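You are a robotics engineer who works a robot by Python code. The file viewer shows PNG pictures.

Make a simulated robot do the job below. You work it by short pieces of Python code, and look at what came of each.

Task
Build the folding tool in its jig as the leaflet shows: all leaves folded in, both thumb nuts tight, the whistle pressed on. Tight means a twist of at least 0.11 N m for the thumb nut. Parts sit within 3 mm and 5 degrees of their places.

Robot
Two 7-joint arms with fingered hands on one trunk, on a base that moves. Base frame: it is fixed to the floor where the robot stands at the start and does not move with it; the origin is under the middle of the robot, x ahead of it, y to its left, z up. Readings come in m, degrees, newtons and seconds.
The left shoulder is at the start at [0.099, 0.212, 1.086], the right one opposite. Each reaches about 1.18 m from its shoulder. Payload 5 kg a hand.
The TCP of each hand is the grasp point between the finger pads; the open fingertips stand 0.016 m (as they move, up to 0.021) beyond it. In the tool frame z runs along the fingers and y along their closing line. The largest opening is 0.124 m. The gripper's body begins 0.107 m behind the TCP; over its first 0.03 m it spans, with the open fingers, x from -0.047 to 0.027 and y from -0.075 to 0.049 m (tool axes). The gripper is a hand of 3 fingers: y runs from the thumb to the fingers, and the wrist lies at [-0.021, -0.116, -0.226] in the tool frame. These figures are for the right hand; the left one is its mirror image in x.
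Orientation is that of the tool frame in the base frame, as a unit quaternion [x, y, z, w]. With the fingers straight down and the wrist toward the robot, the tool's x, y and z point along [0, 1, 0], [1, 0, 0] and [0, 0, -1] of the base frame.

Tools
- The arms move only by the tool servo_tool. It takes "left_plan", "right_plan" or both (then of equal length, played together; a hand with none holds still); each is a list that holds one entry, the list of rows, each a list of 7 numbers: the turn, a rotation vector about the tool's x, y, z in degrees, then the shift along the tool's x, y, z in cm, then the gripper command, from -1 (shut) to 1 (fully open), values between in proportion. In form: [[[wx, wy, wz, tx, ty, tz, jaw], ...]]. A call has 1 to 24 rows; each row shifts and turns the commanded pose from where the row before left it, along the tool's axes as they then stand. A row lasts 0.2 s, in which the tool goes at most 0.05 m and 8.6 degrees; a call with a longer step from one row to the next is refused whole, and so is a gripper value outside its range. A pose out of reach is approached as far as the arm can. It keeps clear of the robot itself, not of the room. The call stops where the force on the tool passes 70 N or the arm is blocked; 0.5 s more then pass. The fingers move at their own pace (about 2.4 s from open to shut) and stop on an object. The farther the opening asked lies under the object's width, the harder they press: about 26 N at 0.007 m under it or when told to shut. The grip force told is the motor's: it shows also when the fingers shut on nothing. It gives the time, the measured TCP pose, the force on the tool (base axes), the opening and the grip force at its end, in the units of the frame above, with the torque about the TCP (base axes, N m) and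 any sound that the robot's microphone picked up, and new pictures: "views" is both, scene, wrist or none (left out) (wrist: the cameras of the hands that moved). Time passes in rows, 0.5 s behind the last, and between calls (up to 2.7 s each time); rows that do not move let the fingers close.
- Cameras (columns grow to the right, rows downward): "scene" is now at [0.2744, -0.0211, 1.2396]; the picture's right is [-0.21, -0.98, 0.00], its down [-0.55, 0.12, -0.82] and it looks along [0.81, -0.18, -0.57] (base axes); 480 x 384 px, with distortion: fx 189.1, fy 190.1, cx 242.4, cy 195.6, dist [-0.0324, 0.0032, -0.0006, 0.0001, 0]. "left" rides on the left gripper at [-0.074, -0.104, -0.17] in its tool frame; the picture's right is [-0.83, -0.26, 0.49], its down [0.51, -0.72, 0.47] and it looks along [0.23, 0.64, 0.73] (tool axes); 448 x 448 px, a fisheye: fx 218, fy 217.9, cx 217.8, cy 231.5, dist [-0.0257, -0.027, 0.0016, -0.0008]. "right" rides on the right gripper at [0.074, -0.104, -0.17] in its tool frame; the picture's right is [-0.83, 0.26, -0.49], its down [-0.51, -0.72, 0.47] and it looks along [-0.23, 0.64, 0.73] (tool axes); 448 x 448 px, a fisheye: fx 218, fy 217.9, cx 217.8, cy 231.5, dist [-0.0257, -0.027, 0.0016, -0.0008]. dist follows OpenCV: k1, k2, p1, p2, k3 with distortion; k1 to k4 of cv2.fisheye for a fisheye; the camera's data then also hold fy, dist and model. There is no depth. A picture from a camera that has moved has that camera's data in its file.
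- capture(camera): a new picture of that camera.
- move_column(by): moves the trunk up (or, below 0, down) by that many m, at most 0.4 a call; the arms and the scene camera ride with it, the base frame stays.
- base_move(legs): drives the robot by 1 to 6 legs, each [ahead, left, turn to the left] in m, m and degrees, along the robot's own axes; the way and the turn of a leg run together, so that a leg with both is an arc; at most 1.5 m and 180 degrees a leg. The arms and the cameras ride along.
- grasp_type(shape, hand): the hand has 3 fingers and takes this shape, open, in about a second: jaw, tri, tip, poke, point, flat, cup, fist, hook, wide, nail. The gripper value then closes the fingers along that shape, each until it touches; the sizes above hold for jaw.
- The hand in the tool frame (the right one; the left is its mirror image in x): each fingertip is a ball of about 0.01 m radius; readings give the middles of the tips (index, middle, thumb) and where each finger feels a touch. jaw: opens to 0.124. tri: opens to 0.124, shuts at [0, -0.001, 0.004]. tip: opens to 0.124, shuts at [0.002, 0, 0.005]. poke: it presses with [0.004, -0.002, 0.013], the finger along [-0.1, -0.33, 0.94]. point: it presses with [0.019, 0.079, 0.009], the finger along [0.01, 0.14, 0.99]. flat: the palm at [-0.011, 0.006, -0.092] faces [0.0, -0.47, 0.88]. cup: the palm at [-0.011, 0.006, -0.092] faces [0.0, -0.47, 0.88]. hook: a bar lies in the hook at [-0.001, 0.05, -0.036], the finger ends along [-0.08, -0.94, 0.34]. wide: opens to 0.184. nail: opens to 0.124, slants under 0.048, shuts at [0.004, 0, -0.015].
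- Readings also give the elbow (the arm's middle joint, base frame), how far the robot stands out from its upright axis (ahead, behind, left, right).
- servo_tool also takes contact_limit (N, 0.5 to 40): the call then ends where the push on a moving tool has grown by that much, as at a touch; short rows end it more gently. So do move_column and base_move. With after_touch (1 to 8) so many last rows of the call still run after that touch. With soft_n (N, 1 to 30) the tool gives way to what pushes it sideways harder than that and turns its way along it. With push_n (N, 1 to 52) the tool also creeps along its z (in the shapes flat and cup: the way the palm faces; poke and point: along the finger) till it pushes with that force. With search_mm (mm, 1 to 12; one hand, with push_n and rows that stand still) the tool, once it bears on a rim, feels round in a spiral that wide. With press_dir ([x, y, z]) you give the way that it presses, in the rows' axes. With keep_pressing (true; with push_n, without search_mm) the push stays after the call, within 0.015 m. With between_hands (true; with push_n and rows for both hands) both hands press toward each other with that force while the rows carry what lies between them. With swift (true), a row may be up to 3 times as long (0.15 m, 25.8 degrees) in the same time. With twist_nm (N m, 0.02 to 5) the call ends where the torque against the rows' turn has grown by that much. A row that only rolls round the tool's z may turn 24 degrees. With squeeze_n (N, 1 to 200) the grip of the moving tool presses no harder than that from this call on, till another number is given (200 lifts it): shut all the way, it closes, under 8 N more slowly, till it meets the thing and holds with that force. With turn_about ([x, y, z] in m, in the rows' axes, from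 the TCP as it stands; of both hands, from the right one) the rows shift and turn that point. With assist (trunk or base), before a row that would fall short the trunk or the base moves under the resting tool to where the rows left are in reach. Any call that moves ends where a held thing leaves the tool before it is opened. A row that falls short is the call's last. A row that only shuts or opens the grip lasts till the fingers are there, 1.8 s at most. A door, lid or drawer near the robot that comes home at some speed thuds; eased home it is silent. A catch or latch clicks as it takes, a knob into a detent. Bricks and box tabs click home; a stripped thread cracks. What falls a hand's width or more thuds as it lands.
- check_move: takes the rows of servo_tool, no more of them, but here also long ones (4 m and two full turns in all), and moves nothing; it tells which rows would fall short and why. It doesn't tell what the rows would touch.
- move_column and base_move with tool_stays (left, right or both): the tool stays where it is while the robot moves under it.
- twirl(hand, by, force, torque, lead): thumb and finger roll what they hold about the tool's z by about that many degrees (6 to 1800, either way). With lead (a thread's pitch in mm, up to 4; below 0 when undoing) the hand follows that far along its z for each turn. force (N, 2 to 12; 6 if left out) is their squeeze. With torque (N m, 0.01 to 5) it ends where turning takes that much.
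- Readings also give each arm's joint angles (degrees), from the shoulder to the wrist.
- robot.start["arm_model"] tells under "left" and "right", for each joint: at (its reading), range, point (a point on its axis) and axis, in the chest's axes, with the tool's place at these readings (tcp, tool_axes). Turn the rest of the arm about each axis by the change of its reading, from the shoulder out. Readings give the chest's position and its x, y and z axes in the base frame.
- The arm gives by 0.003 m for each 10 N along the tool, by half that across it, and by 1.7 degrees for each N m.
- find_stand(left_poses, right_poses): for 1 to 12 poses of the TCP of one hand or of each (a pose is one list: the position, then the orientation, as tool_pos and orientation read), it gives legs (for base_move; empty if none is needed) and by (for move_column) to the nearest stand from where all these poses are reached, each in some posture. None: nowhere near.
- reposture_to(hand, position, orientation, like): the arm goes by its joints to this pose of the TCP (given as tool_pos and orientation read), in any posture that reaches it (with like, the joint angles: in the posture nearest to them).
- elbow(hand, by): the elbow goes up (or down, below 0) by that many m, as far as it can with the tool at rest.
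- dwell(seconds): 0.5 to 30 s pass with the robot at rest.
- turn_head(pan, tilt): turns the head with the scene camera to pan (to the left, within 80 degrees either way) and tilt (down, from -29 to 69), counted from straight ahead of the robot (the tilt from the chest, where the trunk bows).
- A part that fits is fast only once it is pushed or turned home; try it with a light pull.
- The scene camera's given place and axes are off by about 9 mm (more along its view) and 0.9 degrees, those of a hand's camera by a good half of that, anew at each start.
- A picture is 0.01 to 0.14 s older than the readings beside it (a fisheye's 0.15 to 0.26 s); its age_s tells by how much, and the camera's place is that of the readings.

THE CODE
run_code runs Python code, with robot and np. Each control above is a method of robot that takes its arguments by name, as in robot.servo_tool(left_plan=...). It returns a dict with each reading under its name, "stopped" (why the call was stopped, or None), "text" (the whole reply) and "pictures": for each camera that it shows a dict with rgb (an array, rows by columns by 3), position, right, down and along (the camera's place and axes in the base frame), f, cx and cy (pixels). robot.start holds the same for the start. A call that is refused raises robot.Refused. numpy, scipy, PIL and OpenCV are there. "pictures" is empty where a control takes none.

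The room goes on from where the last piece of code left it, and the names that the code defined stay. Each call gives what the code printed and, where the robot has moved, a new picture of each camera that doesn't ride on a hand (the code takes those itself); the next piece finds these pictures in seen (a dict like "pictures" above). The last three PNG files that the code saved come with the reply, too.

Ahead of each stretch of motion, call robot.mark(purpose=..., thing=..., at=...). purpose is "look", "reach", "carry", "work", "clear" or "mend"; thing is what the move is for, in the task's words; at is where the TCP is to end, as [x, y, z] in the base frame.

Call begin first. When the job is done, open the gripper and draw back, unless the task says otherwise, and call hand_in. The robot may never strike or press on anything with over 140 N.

Request:
begin()

```text
The code runs in /workdir/runs/start0.
t: 0.0
left_tool_pos: [0.6823, 0.3106, 1.1531]
left_orientation: [0.708, 0.707, 0.0, 0.0]
left_contact_force: [0.1, 0.7, -0.3]
left_ft_torque: [0.01, 0.0, -0.05]
left_opening: 0.1236
left_gripper_force: 0.1
left_shape: jaw
left_fingertips: [[-0.0087, 0.071, 0.0036], [0.0169, 0.0712, 0.0052], [-0.0002, -0.072, 0.0022]]
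left_joint angles: [112.3, 51.2, -29.5, 113.6, 67.6, -115.2, 41.1]
left_elbow: [0.4135, 0.5735, 1.0404]
right_tool_pos: [0.6149, -0.3198, 1.1476]
right_orientation: [0.707, 0.707, 0.001, 0.001]
right_contact_force: [0.5, 0.1, -0.4]
right_ft_torque: [0.02, 0.02, 0.01]
right_opening: 0.1239
right_gripper_force: 0.2
right_shape: jaw
right_fingertips: [[0.0085, 0.0709, 0.0039], [-0.0157, 0.0717, 0.0047], [0.0008, -0.0724, 0.0018]]
right_joint angles: [32.0, 121.4, 28.0, 122.1, 101.9, -63.6, 47.5]
right_elbow: [0.1482, -0.6117, 1.3463]
trunk travel left (down, up): [-0.275, 0.288]
robot x, y, heading: [-0.001, -0.0011, 0.0]
stands out: [0.778, 0.297, 0.671, 0.708]
chest position: [0.0826, -0.0, 1.0972]
chest axes: [[0.8074, 0.0, -0.59], [0.0, 1.0, 0.0], [0.59, 0.0, 0.8074]]
head pan, tilt: [-12.3, 34.5]
at 0 s; pictures: scene
```

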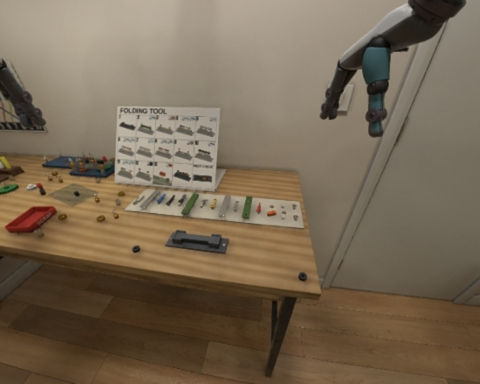

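```python
import json, cv2
from PIL import Image
s=robot.start
print(s.keys())
for k,v in s.items():
    if k not in('pictures','text'): print(k, v)
p=s['pictures']
for k,v in p.items():
    print(k,{a:(b if a!='rgb' else b.shape) for a,b in v.items()})
im=p['scene']['rgb']
Image.fromarray(im[90:300,100:330]).resize((1380,1260),Image.LANCZOS).save('a.png')
```

```text
dict_keys(['stopped', 'text', 't', 'left_tool_pos', 'left_orientation', 'left_contact_force', 'left_ft_torque', 'left_opening', 'left_gripper_force', 'left_shape', 'left_fingertips', 'left_joint angles', 'left_elbow', 'right_tool_pos', 'right_orientation', 'right_contact_force', 'right_ft_torque', 'right_opening', 'right_gripper_force', 'right_shape', 'right_fingertips', 'right_joint angles', 'right_elbow', 'trunk travel left (down, up)', 'robot x, y, heading', 'stands out', 'chest position', 'chest axes', 'head pan, tilt', 'pictures', 'arm_model'])
stopped None
t 0.0
left_tool_pos [0.6823, 0.3106, 1.1531]
left_orientation [0.708, 0.707, 0.0, 0.0]
left_contact_force [0.1, 0.7, -0.3]
left_ft_torque [0.01, 0.0, -0.05]
left_opening 0.1236
left_gripper_force 0.1
left_shape jaw
left_fingertips [[-0.0087, 0.071, 0.0036], [0.0169, 0.0712, 0.0052], [-0.0002, -0.072, 0.0022]]
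left_joint angles [112.3, 51.2, -29.5, 113.6, 67.6, -115.2, 41.1]
left_elbow [0.4135, 0.5735, 1.0404]
right_tool_pos [0.6149, -0.3198, 1.1476]
right_orientation [0.707, 0.707, 0.001, 0.001]
right_contact_force [0.5, 0.1, -0.4]
right_ft_torque [0.02, 0.02, 0.01]
right_opening 0.1239
right_gripper_force 0.2
right_shape jaw
right_fingertips [[0.0085, 0.0709, 0.0039], [-0.0157, 0.0717, 0.0047], [0.0008, -0.0724, 0.0018]]
right_joint angles [32.0, 121.4, 28.0, 122.1, 101.9, -63.6, 47.5]
right_elbow [0.1482, -0.6117, 1.3463]
trunk travel left (down, up) [-0.275, 0.288]
robot x, y, heading [-0.001, -0.0011, 0.0]
stands out [0.778, 0.297, 0.671, 0.708]
chest position [0.0826, -0.0, 1.0972]
chest axes [[0.8074, 0.0, -0.59], [0.0, 1.0, 0.0], [0.59, 0.0, 0.8074]]
head pan, tilt [-12.3, 34.5]
arm_model {'left': {'at': [112.26, 51.19, -29.48, 113.63, 67.61, -115.17, 41.09], 'range': [[-66.0, 170.0], [-23.0, 147.0], [-147.0, 147.0], [2.0, 144.0], [-164.0, 164.0], [-115.0, 115.0], [-172.0, 172.0]], 'point': [[0.02, 0.1279, 0.0], [0.02, 0.2117, 0.0], [0.1032, 0.3236, 0.0341], [0.2984, 0.5734, 0.1477], [0.2882, 0.5106, 0.2789], [0.2253, 0.3319, 0.5119], [0.278, 0.3319, 0.496]], 'axis': [[0.0, -1.0, 0.0], [-0.3788, 0.0, 0.9255], [-0.58, -0.7793, -0.2374], [0.8142, -0.5456, -0.1985], [0.2094, 0.5949, -0.776], [-0.1904, -0.7536, -0.6291], [-0.9571, 0.0, 0.2897]], 'slides': [False, False, False, False, False, False, False], 'tcp': [0.4519, 0.3106, 0.3981], 'tool_axes': [[0.0, 1.0, 0.0], [0.8074, 0.0, 0.59], [0.59, 0.0, -0.8074]]}, 'right': {'at': [32.03, 121.39, 28.01, 122.08, 101.88, -63.57, 47.51], 'range': [[-66.0, 170.0], [-23.0, 147.0], [-147.0, 147.0], [2.0, 144.0], [-164.0, 164.0], [-115.0, 115.0], [-172.0, 172.0]], 'point': [[0.02, -0.128, 0.0], [0.02, -0.2117, 0.0], [-0.0197, -0.3342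, 0.0634], [-0.0929, -0.6113, 0.2403], [-0.0062, -0.5393, 0.3327], [0.1742, -0.3409, 0.4679], [0.2269, -0.3409, 0.452]], 'axis': [[0.0, -1.0, 0.0], [-0.8478, 0.0, -0.5303], [-0.2762, -0.8536, 0.4416], [-0.7978, 0.4599, 0.3899], [0.6008, 0.6606, 0.4501], [0.2137, -0.6753, 0.7059], [0.9572, 0.0003, -0.2894]], 'slides': [False, False, False, False, False, False, False], 'tcp': [0.4008, -0.3195, 0.3542], 'tool_axes': [[-0.0004, 1.0, -0.0001], [0.8072, 0.0004, 0.5903], [0.5903, 0.0001, -0.8072]]}}
scene {'position': array([ 0.2744, -0.0211,  1.2396]), 'right': array([-0.2133, -0.977 ,  0.    ]), 'down': array([-0.5534,  0.1208, -0.8241]), 'along': array([ 0.8051, -0.1758, -0.5664]), 'f': 189.1, 'cx': 242.4, 'cy': 195.6, 'fy': 190.1, 'dist': array([-0.0324,  0.0032, -0.0006,  0.0001,  0.    ]), 'model': 'radial', 'age_s': 0.053, 'rgb': (384, 480, 3)}
right {'position': array([ 0.5119, -0.246 ,  1.3171]), 'right': array([ 0.2623, -0.8292,  0.4935]), 'down': array([-0.7208, -0.5085, -0.4712]), 'along': array([ 0.6416, -0.2321, -0.731 ]), 'f': 218.0, 'cx': 217.8, 'cy': 231.5, 'fy': 217.9, 'dist': array([-0.0257, -0.027 ,  0.0016, -0.0008]), 'model': 'fisheye', 'age_s': 0.25, 'rgb': (448, 448, 3)}
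left {'position': array([0.5782, 0.2372, 1.3244]), 'right': array([-0.2611, -0.8307, -0.4916]), 'down': array([-0.7224,  0.506 , -0.4714]), 'along': array([ 0.6403,  0.232 , -0.7322]), 'f': 218.0, 'cx': 217.8, 'cy': 231.5, 'fy': 217.9, 'dist': array([-0.0257, -0.027 ,  0.0016, -0.0008]), 'model': 'fisheye', 'age_s': 0.222, 'rgb': (448, 448, 3)}
at 0 s; pictures: a.png
```

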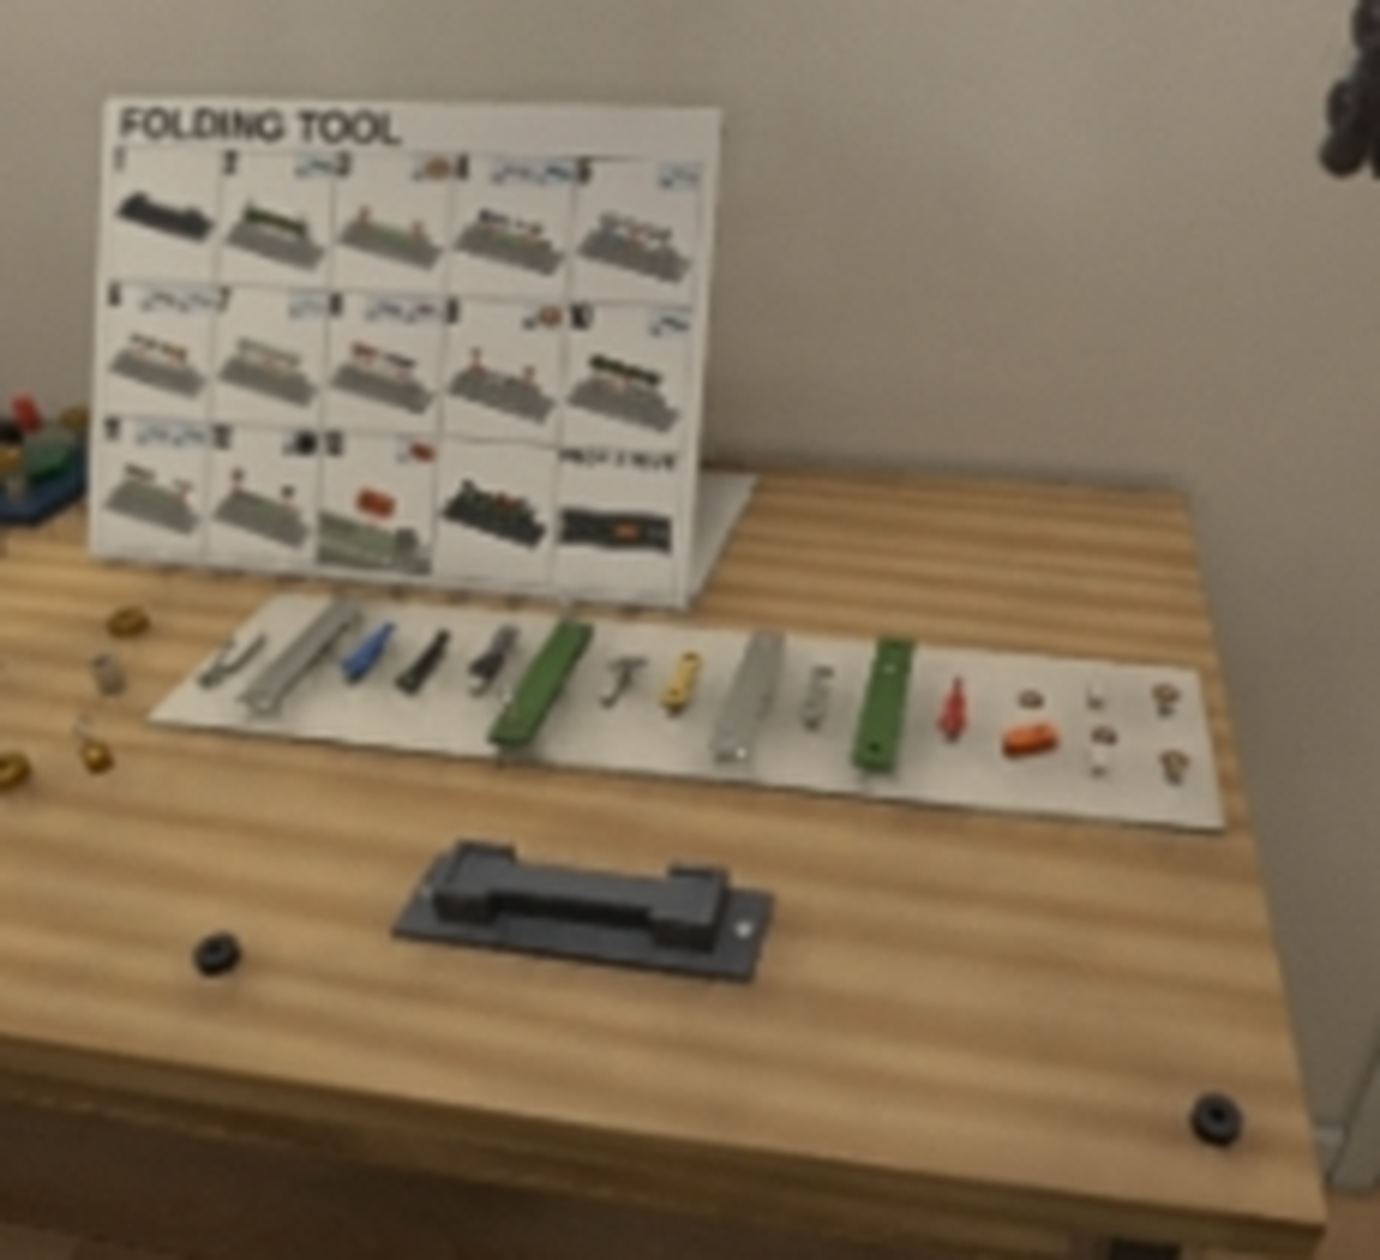

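```python
a=np.hstack([p['left']['rgb'],p['right']['rgb']])
Image.fromarray(a).resize((1792,896),Image.LANCZOS).save('a.png')
r=robot.capture(camera='right')
print(r.keys()); print(r['text'])
```

```text
dict_keys(['stopped', 'text', 'taken', 'pictures'])
taken
at 0 s; pictures: a.png
```

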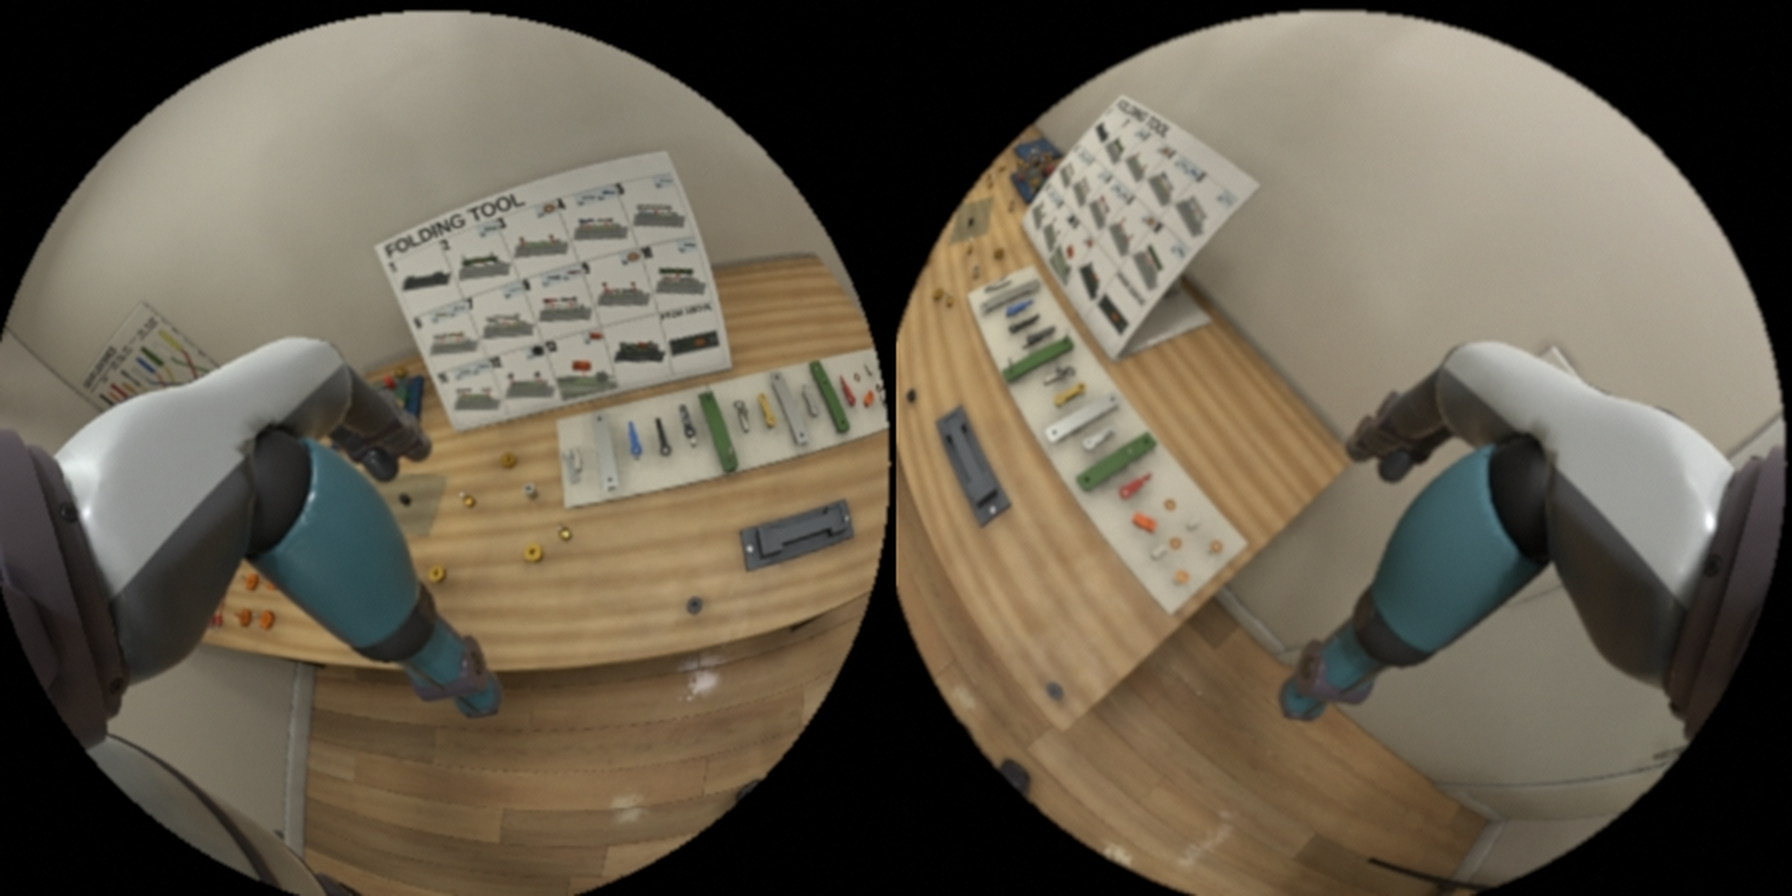

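```python
import numpy as np, cv2
from PIL import Image, ImageDraw
from scipy.spatial.transform import Rotation as Rot
np.set_printoptions(precision=4,suppress=True,linewidth=160)
def camR(c):
    R=np.array([c['right'],c['down'],c['along']],float).T
    u,_,vt=np.linalg.svd(R); return u@vt
def proj(c,P):
    P=np.asarray(P,float); sh=P.shape[:-1]; P=P.reshape(-1,3)
    q=(P-np.array(c['position']))@camR(c); d=c['dist']
    if c['model']=='fisheye':
        r=np.hypot(q[:,0],q[:,1])+1e-12; th=np.arctan2(r,q[:,2])
        td=th*(1+d[0]*th**2+d[1]*th**4+d[2]*th**6+d[3]*th**8)
        x=td*q[:,0]/r; y=td*q[:,1]/r
        bad=th>1.45
    else:
        z=np.maximum(q[:,2],1e-6);a=q[:,0]/z;b=q[:,1]/z;r2=a*a+b*b
        k=1+d[0]*r2+d[1]*r2**2+d[4]*r2**3
        x=a*k+2*d[2]*a*b+d[3]*(r2+2*a*a); y=b*k+d[2]*(r2+2*b*b)+2*d[3]*a*b
        bad=(q[:,2]<=0)|(r2>4)
    uv=np.stack([c['f']*x+c['cx'],c['fy']*y+c['cy']],-1); uv[bad]=-1000
    return uv.reshape(sh+(2,))
def ray(c,uv):
    x=(uv[0]-c['cx'])/c['f']; y=(uv[1]-c['cy'])/c['fy']; d=c['dist']
    if c['model']=='fisheye':
        td=np.hypot(x,y)+1e-12; th=td
        for i in range(30): th=td/(1+d[0]*th**2+d[1]*th**4+d[2]*th**6+d[3]*th**8)
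        v=np.array([np.sin(th)*x/td,np.sin(th)*y/td,np.cos(th)])
    else:
        a,b=x,y
        for i in range(30):
            r2=a*a+b*b;k=1+d[0]*r2+d[1]*r2**2+d[4]*r2**3
            a,b=(x-2*d[2]*a*b-d[3]*(r2+2*a*a))/k,(y-d[2]*(r2+2*b*b)-2*d[3]*a*b)/k
        v=np.array([a,b,1.]); v/=np.linalg.norm(v)
    return camR(c)@v
def onz(c,uv,z):
    v=ray(c,uv);o=np.array(c['position']);return o+v*(z-o[2])/v[2]
def tri(obs):
    A=np.zeros((3,3));b=np.zeros(3)
    for c,uv in obs:
        v=ray(c,uv);M=np.eye(3)-np.outer(v,v);A+=M;b+=M@np.array(c['position'])
    P=np.linalg.solve(A,b)
    return P,[np.round(proj(c,P)-np.array(uv),1) for c,uv in obs]
def crop(c,x0,y0,x1,y1,k,name=None,grid=10):
    im=c['rgb'] if isinstance(c,dict) else c
    I=Image.fromarray(np.ascontiguousarray(im[y0:y1,x0:x1])).resize(((x1-x0)*k,(y1-y0)*k),Image.BICUBIC)
    if grid:
        d=ImageDraw.Draw(I)
        for x in range((x0+grid-1)//grid*grid,x1,grid):
            X=(x-x0+.5)*k; d.line([X,0,X,8],fill=(255,255,0)); d.text((X+2,8),str(x),fill=(255,255,0))
        for y in range((y0+grid-1)//grid*grid,y1,grid):
            Y=(y-y0+.5)*k; d.line([0,Y,8,Y],fill=(255,255,0)); d.text((10,Y-5),str(y),fill=(255,255,0))
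    if name: I.save(name)
    return I
def plane(c,O,U,V,w,h,res):
    # image of plane: O top-left, U right, V down
    u=np.arange(int(w/res))*res; v=np.arange(int(h/res))*res
    P=np.array(O)+u[None,:,None]*np.array(U)+v[:,None,None]*np.array(V)
    uv=proj(c,P).astype(np.float32)
    return cv2.remap(np.ascontiguousarray(c['rgb']),uv[...,0],uv[...,1],cv2.INTER_CUBIC)
def top(c,z,x0,x1,y0,y1,res=0.0005,name=None,step=0.02,lines=False):
    im=plane(c,[x1,y1,z],[0,-1,0],[-1,0,0],y1-y0,x1-x0,res)
    I=Image.fromarray(im);d=ImageDraw.Draw(I,'RGBA')
    for x in np.arange(np.ceil(x0/step)*step,x1,step):
        Y=(x1-x)/res; d.line([0,Y,I.width if lines else 8,Y],fill=(255,255,0,70 if lines else 255)); d.text((10,Y-5),'%.3f'%x,fill=(0,0,255))
    for y in np.arange(np.ceil(y0/step)*step,y1,step):
        X=(y1-y)/res; d.line([X,0,X,I.height if lines else 8],fill=(255,255,0,70 if lines else 255)); d.text((X-14,9),'%.3f'%y,fill=(0,0,255))
    if name: I.save(name)
    return I
S0,L0,R0=p['scene'],p['left'],p['right']
for nm,o in {'nutL':[(S0,(135.7,248.6)),(L0,(347,302.3)),(R0,(7.5,198))],'nutR':[(S0,(302.3,276.1)),(R0,(79,345))],'jigscrewR':[(S0,(223.5,244.3)),(L0,(423,259.5)),(R0,(47.5,255))],
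  'whistle':[(S0,(271.2,212.9)),(L0,(433.5,199.5)),(R0,(124,260.8))],'matFL':[(S0,(124.5,209.5)),(L0,(283,253.5)),(R0,(36,145))],'matFR':[(S0,(303.5,227.5)),(R0,(138,306))],
  'leafTL':[(S0,(117,106)),(L0,(187,122.5)),(R0,(112,47))],'leafTR':[(S0,(220,107.7)),(L0,(333.5,75.5)),(R0,(181.5,92))],'leafBL':[(S0,(114.5,182)),(L0,(227.5,215)),(R0,(63.5,109))],'leafBR':[(S0,(214,190.7)),(L0,(366,184)),(R0,(110.5,179))]}.items():
    print(nm,tri(o))
```

```text
nutL (array([0.6407, 0.1754, 0.8552]), [array([1.3, 1. ]), array([-0.1, -0.5]), array([-0.5, -1.2])])
nutR (array([ 0.4803, -0.204 ,  0.8584]), [array([1.1, 0.5]), array([-0.5, -1.1])])
jigscrewR (array([ 0.6055, -0.0451,  0.8557]), [array([0.7, 1.8]), array([ 0.1, -1.9]), array([-1. , -1.4])])
whistle (array([ 0.6969, -0.2068,  0.8574]), [array([0.5, 1.6]), array([-0.1, -2.3]), array([-1.4, -0.7])])
matFL (array([0.8236, 0.2518, 0.8572]), [array([ 0.6, -0.4]), array([-1. , -0.9]), array([-0.9,  1. ])])
matFR (array([ 0.6238, -0.2812,  0.8539]), [array([0.9, 0.4]), array([-0.5, -1.1])])
leafTL (array([1.1548, 0.2832, 1.1168]), [array([ 1.4, -0.2]), array([-1.1,  0.3]), array([-0.8,  0.3])])
leafTR (array([ 1.0019, -0.1022,  1.1145]), [array([1.1, 0.8]), array([-1.3, -1.8]), array([-1.9,  0.2])])
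leafBL (array([1.0272, 0.3425, 0.8569]), [array([ 1.3, -0.6]), array([-1.3, -0.3]), array([-1.1,  1. ])])
leafBR (array([ 0.8709, -0.0481,  0.854 ]), [array([1.3, 0.7]), array([-1.4, -2.7]), array([-2.5,  0.6])])
at 0 s; pictures: none, as the robot has not moved
```

```python
TL=np.array([1.1548, 0.2832, 1.1168]);TR=np.array([1.0019, -0.1022,  1.1145]);BL=np.array([1.0272, 0.3425, 0.8569])
U=(TR-TL);W=np.linalg.norm(U);U/=W;V=BL-TL;V-=U*(V@U);H=np.linalg.norm(V);V/=H
print(W,H,U,V)
def avgcap(cam,n=6):
    cs=[robot.capture(camera=cam)['pictures'][cam] for i in range(n)]
    c=dict(cs[-1]); c['rgb']=np.clip(np.mean([x['rgb'].astype(float) for x in cs],0)+.5,0,255).astype(np.uint8); return c
L0a=avgcap('left');S0a=avgcap('scene');R0a=avgcap('right')
Image.fromarray(plane(L0a,TL-0.01*U-0.01*V,U,V,W+.02,H+.02,0.0003)).save('a.png')
top(S0a,0.852,0.4,1.1,-0.4,0.5,0.0007,'b.png',step=0.05)
top(L0a,0.852,0.4,1.1,-0.4,0.5,0.0007,'c.png',step=0.05)
```

```text
0.4146285807804378 0.2954697708575475 [-0.3688 -0.9295 -0.0055] [-0.4401  0.1799 -0.8797]
at 0 s; pictures: a.png, b.png, c.png
```

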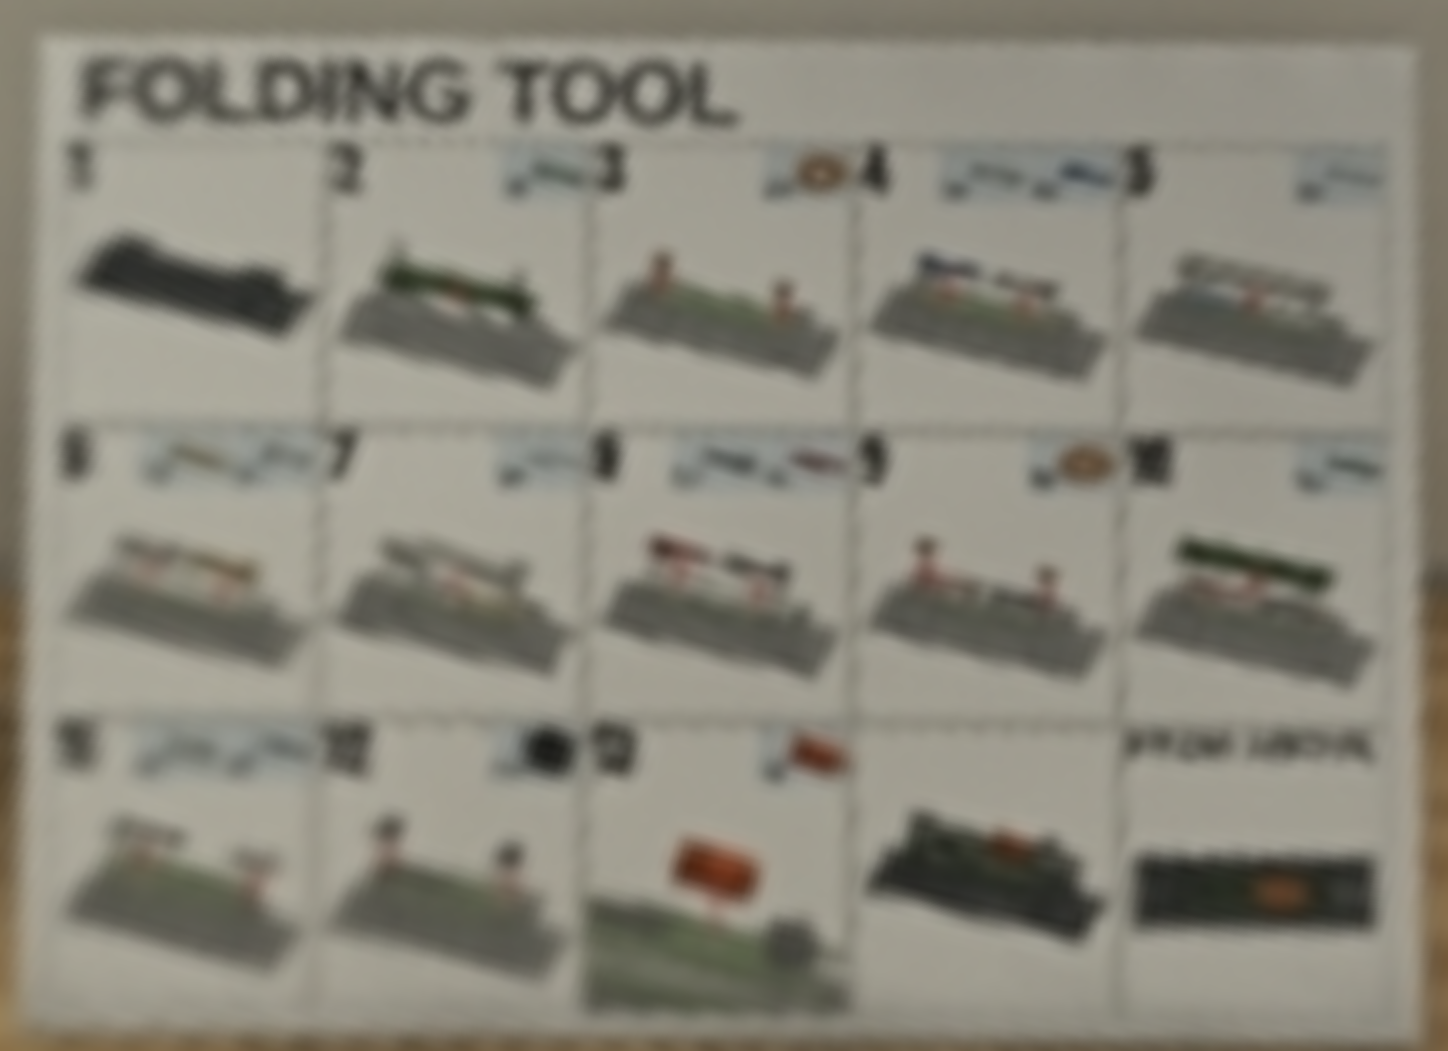

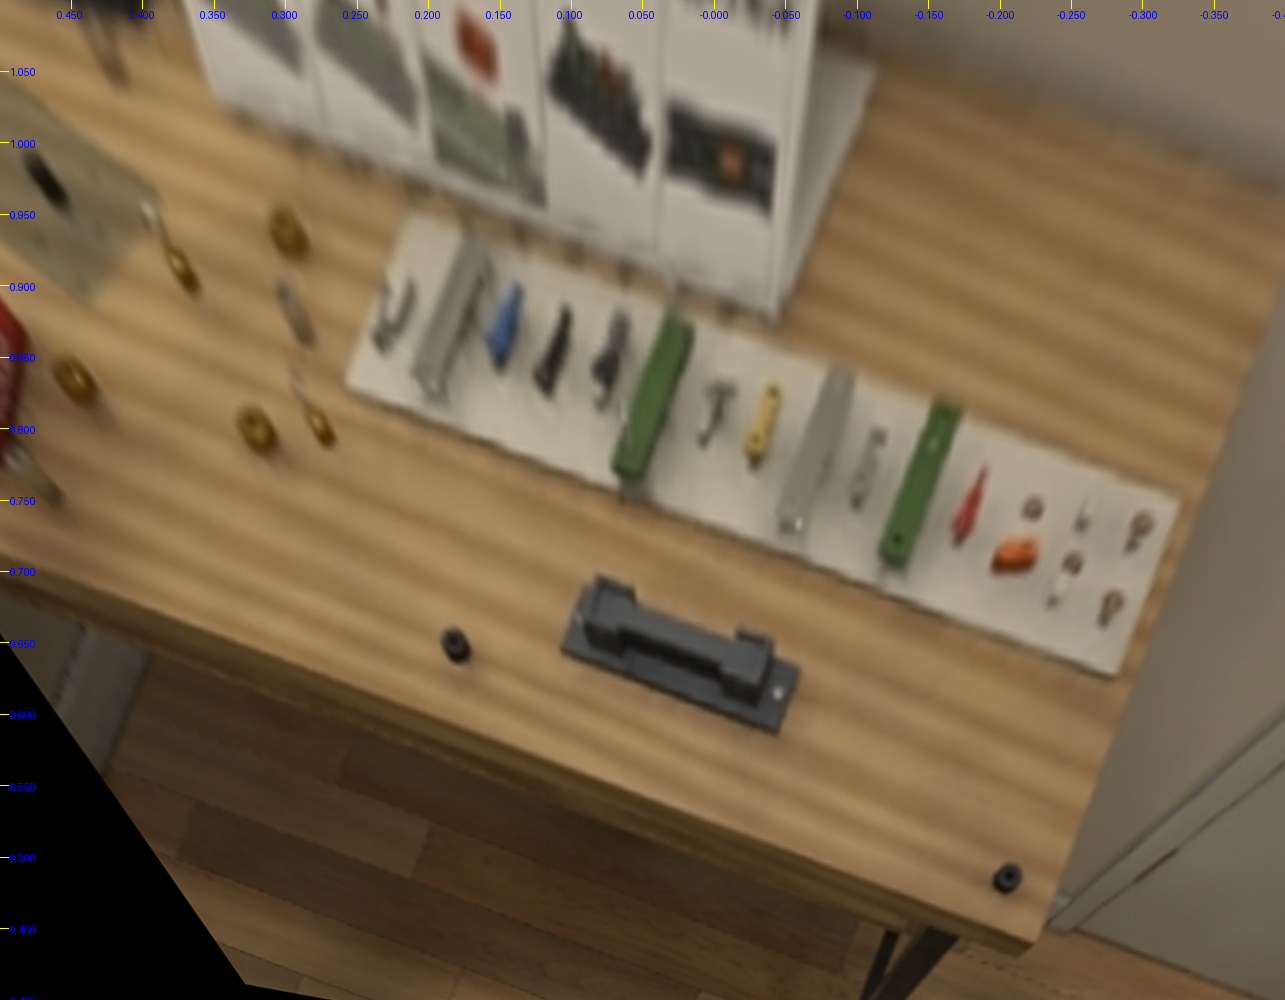

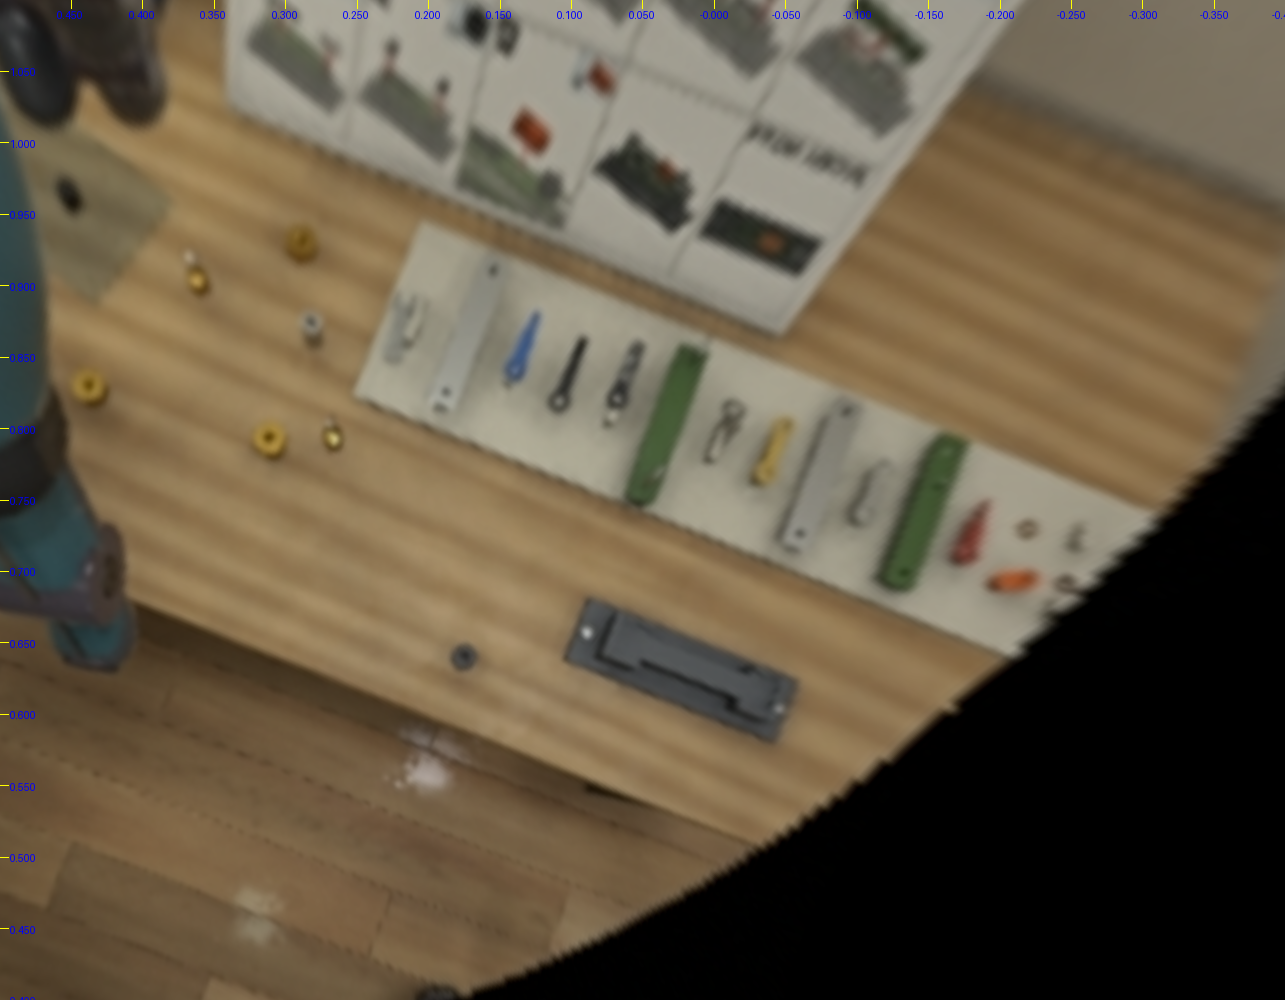

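```python
from scipy.optimize import least_squares
AM=s['arm_model']
CH=(np.array(s['chest position']),np.array(s['chest axes']).T)
def fk(h,q,ch=None,full=False):
    ch=ch or CH
    m=AM[h];R=np.eye(3);t=np.zeros(3);pts=[]
    for a,pt,qi,q0 in zip(m['axis'],m['point'],q,m['at']):
        a=np.array(a)/np.linalg.norm(a);pt=np.array(pt)
        pts.append(R@pt+t)
        Ri=Rot.from_rotvec(a*np.radians(qi-q0)).as_matrix()
        t=R@(pt-Ri@pt)+t;R=R@Ri
    P=ch[1]@(R@np.array(m['tcp'])+t)+ch[0];Rt=ch[1]@R@np.array(m['tool_axes']).T
    if full: return P,Rt,np.array(pts)@ch[1].T+ch[0]
    return P,Rt
def Rdown(hd):
    a=np.radians(hd);y=np.array([np.cos(a),np.sin(a),0]);z=np.array([0,0,-1.]);return np.array([np.cross(y,z),y,z]).T
def ik(h,P,R,q0=None,ch=None,w=0.002):
    m=AM[h];lo,hi=np.array(m['range']).T;q0=np.clip(np.array(m['at'] if q0 is None else q0),lo+1,hi-1)
    def f(q):
        p_,R_=fk(h,q,ch)
        return np.r_[(p_-P)*10,Rot.from_matrix(R_@R.T).as_rotvec(),w*((q-(lo+hi)/2)/((hi-lo)/2))**4]
    r=least_squares(f,q0,bounds=(lo,hi));return r.x,np.linalg.norm(r.fun[:6]),np.min(np.minimum(r.x-lo,hi-r.x))
HD=-21.5
def chest_at(x,y,hd,dz=0):
    Rz=Rot.from_euler('z',hd,degrees=True).as_matrix();return (Rz@CH[0]+[x,y,dz],Rz@CH[1])
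tests={'right':[((0.63,0.02,0.88),HD),((0.69,-0.27,0.87),HD+90),((0.87,0.14,0.87),HD+90),((0.48,-0.2,0.86),HD+45),((0.69,-0.27,0.87),HD)],
'left':[((0.63,0.02,0.88),HD),((0.76,-0.1,0.87),HD-90),((0.87,0.22,0.87),HD-90),((0.64,0.17,0.86),HD)]}
for nm,ch in {'now':CH,'sq':chest_at(0.09,0.24,HD),'sqb':chest_at(0.04,0.26,HD)}.items():
    for h in tests:
        for P,hd in tests[h]:
            q,e,mg=ik(h,np.array(P),Rdown(hd),ch=ch); print(nm,h,P,hd,q.round(0),round(e,4),round(mg),fk(h,q,ch,True)[2][3].round(2))
```

```text
now right (0.63, 0.02, 0.88) -21.5 [-51. 147.  90. 128.  59. -97. 113.] 0.1525 0 [ 0.52 -0.44  1.11]
now right (0.69, -0.27, 0.87) 68.5 [-27. 114.  58. 109. 121. -49. -40.] 0.0 33 [ 0.31 -0.63  1.17]
now right (0.87, 0.14, 0.87) 68.5 [-59. 147.  90.  94.  82. -23.  -1.] 0.5925 0 [ 0.52 -0.44  1.05]
now right (0.48, -0.2, 0.86) 23.5 [ 17. 147.   1. 144.  74.  -9.  64.] 0.2448 0 [ 0.26 -0.47  1.45]
now right (0.69, -0.27, 0.87) -21.5 [-20. 122.  51. 127.  60. -72.  95.] 0.0 17 [ 0.34 -0.6   1.22]
now left (0.63, 0.02, 0.88) -21.5 [123.  44. -84. 131.  57. -79.  67.] 0.0 13 [0.47 0.52 1.07]
now left (0.76, -0.1, 0.87) -111.5 [117.  20. -74.  79. 109. -79. -55.] 0.0 36 [0.55 0.34 1.02]
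now left (0.87, 0.22, 0.87) -111.5 [122.  35. -80.  58. 120. -93. -86.] 0.0 22 [0.51 0.46 1.06]
now left (0.64, 0.17, 0.86) -21.5 [112.  63. -74. 132.  60. -71.  49.] 0.0 12 [0.34 0.62 1.03]
sq right (0.63, 0.02, 0.88) -21.5 [-37. 145.  76. 136.  60. -85. 104.] 0.0 2 [ 0.38 -0.37  1.2 ]
sq right (0.69, -0.27, 0.87) 68.5 [-38. 124.  69.  93. 132. -63. -66.] 0.0 23 [ 0.23 -0.45  1.15]
sq right (0.87, 0.14, 0.87) 68.5 [-60. 147.  90. 103.  93. -24. -21.] 0.6331 0 [ 0.41 -0.36  1.04]
sq right (0.48, -0.2, 0.86) 23.5 [ 12.  97.  22. 139.  86. -47.   9.] 0.0 5 [-0.02 -0.46  1.13]
sq right (0.69, -0.27, 0.87) -21.5 [-23. 122.  54. 118.  64. -56.  70.] 0.0 25 [ 0.2  -0.45  1.21]
sq left (0.63, 0.02, 0.88) -21.5 [136.  34. -97. 135.  59. -91. 102.] 0.0 9 [0.73 0.48 1.15]
sq left (0.76, -0.1, 0.87) -111.5 [114.  28. -71.  92.  97. -71. -30.] 0.0 44 [0.73 0.42 1.  ]
sq left (0.87, 0.22, 0.87) -111.5 [110.  58. -67.  95. 113. -79. -56.] 0.0 36 [0.66 0.66 1.02]
sq left (0.64, 0.17, 0.86) -21.5 [ 160.   51. -125.  144.   63.  -71.   97.] 0.1063 0 [0.65 0.62 1.25]
sqb right (0.63, 0.02, 0.88) -21.5 [-38. 144.  76. 129.  60. -82.  98.] 0.0 3 [ 0.33 -0.35  1.19]
sqb right (0.69, -0.27, 0.87) 68.5 [-42. 129.  72.  83. 133. -67. -69.] 0.0 18 [ 0.23 -0.42  1.14]
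sqb right (0.87, 0.14, 0.87) 68.5 [-61. 147.  90.  99.  94. -19. -25.] 0.7734 0 [ 0.36 -0.34  1.03]
sqb right (0.48, -0.2, 0.86) 23.5 [ -2. 104.  34. 132.  90. -42.   7.] 0.0 12 [-0.02 -0.44  1.17]
sqb right (0.69, -0.27, 0.87) -21.5 [-28. 126.  58. 110.  66. -55.  65.] 0.0 21 [ 0.18 -0.42  1.2 ]
sqb left (0.63, 0.02, 0.88) -21.5 [134.  35. -95. 128.  57. -88.  95.] 0.0 16 [0.68 0.5  1.14]
sqb left (0.76, -0.1, 0.87) -111.5 [115.  24. -70.  82.  99. -72. -37.] 0.0 43 [0.68 0.41 1.01]
sqb left (0.87, 0.22, 0.87) -111.5 [113.  52. -69.  84. 113. -81. -60.] 0.0 34 [0.63 0.64 1.03]
sqb left (0.64, 0.17, 0.86) -21.5 [126.  57. -89. 140.  53. -86.  85.] 0.0 4 [0.62 0.67 1.08]
at 0 s; pictures: none, as the robot has not moved
```

```python
seedR=[112,45,-75,120,60,-80,60]
for nm,ch in {'now':CH,'sq':chest_at(0.09,0.24,HD),'sqb':chest_at(0.04,0.26,HD),'sqb_up':chest_at(0.04,0.26,HD,0.12)}.items():
    for h in ['right','left'] if nm=='sqb_up' else ['right']:
        for P,hd in tests[h]:
            q,e,mg=ik(h,np.array(P),Rdown(hd),q0=seedR,ch=ch); print(nm,h,P,hd,q.round(0),round(e,4),round(mg),fk(h,q,ch,True)[2][3].round(2))
print(robot.find_stand(right_poses=[list(P)+list(Rot.from_matrix(Rdown(hd)).as_quat()) for P,hd in tests['right']],left_poses=[list(P)+list(Rot.from_matrix(Rdown(hd)).as_quat()) for P,hd in tests['left']]))
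```

```text
now right (0.63, 0.02, 0.88) -21.5 [ 142.   26. -104.  125.   66.  -95.  120.] 0.0 19 [ 0.53 -0.39  1.2 ]
now right (0.69, -0.27, 0.87) 68.5 [103.  66. -60. 109. 102. -69. -30.] 0.0 35 [ 0.31 -0.64  1.01]
now right (0.87, 0.14, 0.87) 68.5 [116.  15. -71.  72.  85. -66. -16.] 0.0 38 [ 0.56 -0.3   1.01]
now right (0.48, -0.2, 0.86) 23.5 [ 90.  74. -48. 144.  78. -76.  41.] 0.2447 0 [ 0.24 -0.66  1.01]
now right (0.69, -0.27, 0.87) -21.5 [125.  64. -87. 127.  54. -88.  85.] 0.0 17 [ 0.34 -0.62  1.08]
sq right (0.63, 0.02, 0.88) -21.5 [136.  37. -96. 136.  58. -90. 101.] 0.0 8 [ 0.38 -0.38  1.15]
sq right (0.69, -0.27, 0.87) 68.5 [111.  56. -67.  93. 112. -79. -56.] 0.0 36 [ 0.24 -0.45  1.02]
sq right (0.87, 0.14, 0.87) 68.5 [115.  14. -73.  82.  94. -69. -27.] 0.0 37 [ 0.51 -0.24  1.01]
sq right (0.48, -0.2, 0.86) 23.5 [ 85.  87. -47. 139.  84. -56.   8.] 0.0 5 [-0.02 -0.46  1.07]
sq right (0.69, -0.27, 0.87) -21.5 [116.  62. -76. 118.  57. -76.  58.] 0.0 26 [ 0.19 -0.46  1.05]
sqb right (0.63, 0.02, 0.88) -21.5 [133.  37. -94. 129.  57. -88.  94.] 0.0 15 [ 0.33 -0.36  1.13]
sqb right (0.69, -0.27, 0.87) 68.5 [114.  50. -69.  83. 112. -81. -60.] 0.0 34 [ 0.23 -0.42  1.03]
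sqb right (0.87, 0.14, 0.87) 68.5 [116.  11. -72.  70.  96. -71. -35.] 0.0 34 [ 0.47 -0.2   1.02]
sqb right (0.48, -0.2, 0.86) 23.5 [ 94.  80. -55. 132.  84. -59.   6.] 0.0 12 [-0.02 -0.45  1.04]
sqb right (0.69, -0.27, 0.87) -21.5 [116.  58. -76. 110.  57. -74.  54.] 0.0 34 [ 0.18 -0.44  1.04]
sqb_up right (0.63, 0.02, 0.88) -21.5 [121.  36. -98. 128.  42. -86.  95.] 0.0 16 [ 0.34 -0.36  1.16]
sqb_up right (0.69, -0.27, 0.87) 68.5 [103.  49. -66.  81. 107. -76. -65.] 0.0 39 [ 0.22 -0.4   1.08]
sqb_up right (0.87, 0.14, 0.87) 68.5 [108.  10. -73.  69.  91. -65. -39.] 0.0 33 [ 0.46 -0.19  1.07]
sqb_up right (0.48, -0.2, 0.86) 23.5 [ 76.  78. -53. 130.  72. -50.   5.] 0.0 14 [-0.02 -0.44  1.12]
sqb_up right (0.69, -0.27, 0.87) -21.5 [103.  56. -74. 108.  47. -68.  56.] 0.0 36 [ 0.17 -0.43  1.1 ]
sqb_up left (0.63, 0.02, 0.88) -21.5 [121.  34. -99. 127.  43. -87.  97.] 0.0 17 [0.68 0.49 1.16]
sqb_up left (0.76, -0.1, 0.87) -111.5 [106.  23. -71.  80.  93. -68. -41.] 0.0 46 [0.67 0.41 1.06]
sqb_up left (0.87, 0.22, 0.87) -111.5 [102.  51. -66.  83. 108. -76. -65.] 0.0 39 [0.62 0.64 1.08]
sqb_up left (0.64, 0.17, 0.86) -21.5 [109.  56. -90. 138.  36. -83.  85.] 0.0 6 [0.61 0.67 1.12]
{'stopped': None, 'text': 'legs: [[0.075, 0.225, 0.0], [0.0, 0.0, -15.0]]\nby: 0.0', 'legs': [[0.075, 0.225, 0.0], [0.0, 0.0, -15.0]], 'by': 0.0, 'pictures': {}}
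at 0 s; pictures: scene
```

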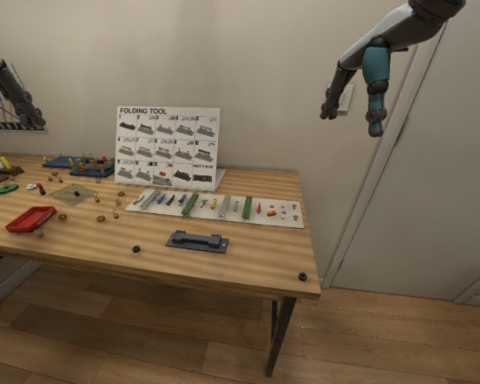

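```python
robot.mark(purpose='reach',thing='folding tool parts and jig',at=[0.777,0.299,1.153])
r=robot.base_move(legs=[[-0.019,0.263,-21.5]])
print(r['text'])
r=robot.turn_head(pan=0,tilt=36)
print(r['text'])
ST=r
```

```text
t: 3.3
left_tool_pos: [0.7784, 0.2967, 1.1518]
left_orientation: [0.827, 0.562, 0.001, 0.0]
left_contact_force: [-0.1, 0.2, 0.7]
left_ft_torque: [0.02, 0.03, -0.03]
left_opening: 0.1236
left_gripper_force: 0.1
left_shape: jaw
left_fingertips: [[-0.0087, 0.071, 0.0036], [0.0169, 0.0712, 0.0052], [-0.0002, -0.072, 0.0022]]
left_joint angles: [112.3, 51.2, -29.5, 113.6, 67.6, -115.2, 41.1]
left_elbow: [0.624, 0.6411, 1.0431]
right_tool_pos: [0.4837, -0.265, 1.1475]
right_orientation: [0.826, 0.564, 0.0, 0.0]
right_contact_force: [-0.8, -0.4, -0.3]
right_ft_torque: [0.0, 0.0, 0.0]
right_opening: 0.1237
right_gripper_force: 0.0
right_shape: jaw
right_fingertips: [[0.0085, 0.0709, 0.0039], [-0.0157, 0.0717, 0.0047], [0.0008, -0.0724, 0.0018]]
right_joint angles: [32.0, 121.4, 28.0, 122.1, 101.9, -63.6, 47.5]
right_elbow: [-0.0563, -0.3642, 1.3465]
trunk travel left (down, up): [-0.275, 0.288]
robot x, y, heading: [0.0301, 0.2584, -21.5]
stands out: [0.778, 0.297, 0.671, 0.708]
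chest position: [0.1063, 0.2284, 1.0979]
chest axes: [[0.7508, -0.297, -0.59], [0.3675, 0.93, -0.0004], [0.5488, -0.2166, 0.8074]]
head pan, tilt: [-12.3, 34.5]
t: 4.4
left_tool_pos: [0.7783, 0.2963, 1.1519]
left_orientation: [0.827, 0.562, 0.001, 0.0]
left_contact_force: [0.4, 0.6, 0.5]
left_ft_torque: [-0.01, -0.02, 0.02]
left_opening: 0.1236
left_gripper_force: 0.0
left_shape: jaw
left_fingertips: [[-0.0087, 0.071, 0.0036], [0.0169, 0.0712, 0.0052], [-0.0002, -0.072, 0.0022]]
left_joint angles: [112.3, 51.2, -29.5, 113.6, 67.6, -115.2, 41.1]
left_elbow: [0.624, 0.6411, 1.0431]
right_tool_pos: [0.4835, -0.2654, 1.1474]
right_orientation: [0.827, 0.562, -0.001, 0.001]
right_contact_force: [-0.8, 0.6, -1.4]
right_ft_torque: [0.04, -0.02, 0.0]
right_opening: 0.1237
right_gripper_force: 0.0
right_shape: jaw
right_fingertips: [[0.0085, 0.0709, 0.0039], [-0.0157, 0.0717, 0.0047], [0.0008, -0.0724, 0.0018]]
right_joint angles: [32.0, 121.4, 28.0, 122.1, 101.9, -63.6, 47.5]
right_elbow: [-0.0563, -0.3642, 1.3465]
trunk travel left (down, up): [-0.275, 0.288]
robot x, y, heading: [0.0301, 0.2585, -21.5]
stands out: [0.778, 0.297, 0.671, 0.708]
chest position: [0.1063, 0.2282, 1.0979]
chest axes: [[0.7508, -0.2969, -0.59], [0.3677, 0.93, 0.0], [0.5487, -0.2169, 0.8074]]
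head pan, tilt: [-0.1, 36.0]
at 4 s; pictures: scene
```

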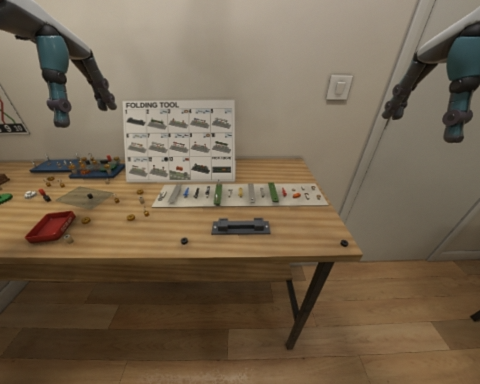

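```python
RW=Rot.from_euler('z',HD,degrees=True).as_matrix(); OW=np.array([0.63,0.02,0.])
def toT(P): return (np.asarray(P,float)-OW)@RW
def toW(P): return np.asarray(P,float)@RW.T+OW
def camT(c):
    c=dict(c); c['position']=toT(c['position'])
    for k in('right','down','along'): c[k]=np.array(c[k])@RW
    return c
def pose(h,r=None):
    r=r or ST
    return toT(r[h+'_tool_pos']), RW.T@Rot.from_quat(r[h+'_orientation']).as_matrix()
PICS={}
def snap(cam,key=None,n=4):
    c=camT(avgcap(cam,n)); c['cam']=cam
    if cam!='scene':
        c['tcp'],c['Rt']=pose(cam); c['tips']=np.array(ST[cam+'_fingertips'])
    if key: PICS[key]=c
    return c
def chT(r=None):
    r=r or ST; return toT(r['chest position']), RW.T@np.array(r['chest axes']).T
def hdg(R): return np.degrees(np.arctan2(R[1,1],R[0,1]))
def rep(h,r=None):
    r=r or ST;P,R=pose(h,r)
    print(h,'t',r['t'],'P',P,'hd %.1f'%hdg(R),'z',R[:,2].round(3),'F',(np.array(r[h+'_contact_force'])@RW).round(1),'M',(np.array(r[h+'_ft_torque'])@RW).round(3),'open',r[h+'_opening'],'g',r[h+'_gripper_force'],'q',r[h+'_joint angles'],'stop',r['stopped'])
def mark(pur,thing,at): robot.mark(purpose=pur,thing=thing,at=[float(x) for x in toW(at).round(4)])
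L1=snap('left','L1');R1=snap('right','R1');S1=snap('scene','S1')
for k,c in(('L0',L0a),('R0',R0a),('S0',S0a)):
    PICS[k]=camT(c);PICS[k]['cam']={'L':'left','R':'right','S':'scene'}[k[0]]
for k,h in(('L0','left'),('R0','right')): PICS[k]['tcp'],PICS[k]['Rt']=pose(h,s)
rep('left');rep('right')
Image.fromarray(np.hstack([L1['rgb'],R1['rgb']])).resize((1792,896),Image.LANCZOS).save('a.png')
TLt=toT(TL);Ut=U@RW;Vt=V@RW;print(TLt,Ut,Vt)
Image.fromarray(plane(L1,TLt-0.01*Ut-0.01*Vt,Ut,Vt,W+.02,H+.02,0.0003)).save('b.png')
```

```text
left t 4.4 P [0.0367 0.3114 1.1519] hd -0.1 z [ 0.001  0.002 -1.   ] F [0.2 0.7 0.5] M [-0.002 -0.022  0.02 ] open 0.1236 g 0.0 q [112.3, 51.2, -29.5, 113.6, 67.6, -115.2, 41.1] stop None
right t 4.4 P [-0.0317 -0.3192  1.1474] hd -0.1 z [ 0.001 -0.003 -1.   ] F [-1.   0.3 -1.4] M [ 0.045 -0.004  0.   ] open 0.1237 g 0.0 q [32.0, 121.4, 28.0, 122.1, 101.9, -63.6, 47.5] stop None
[0.3918 0.4372 1.1168] [-0.0024 -1.     -0.0055] [-0.4754  0.006  -0.8797]
at 4 s; pictures: a.png, b.png
```

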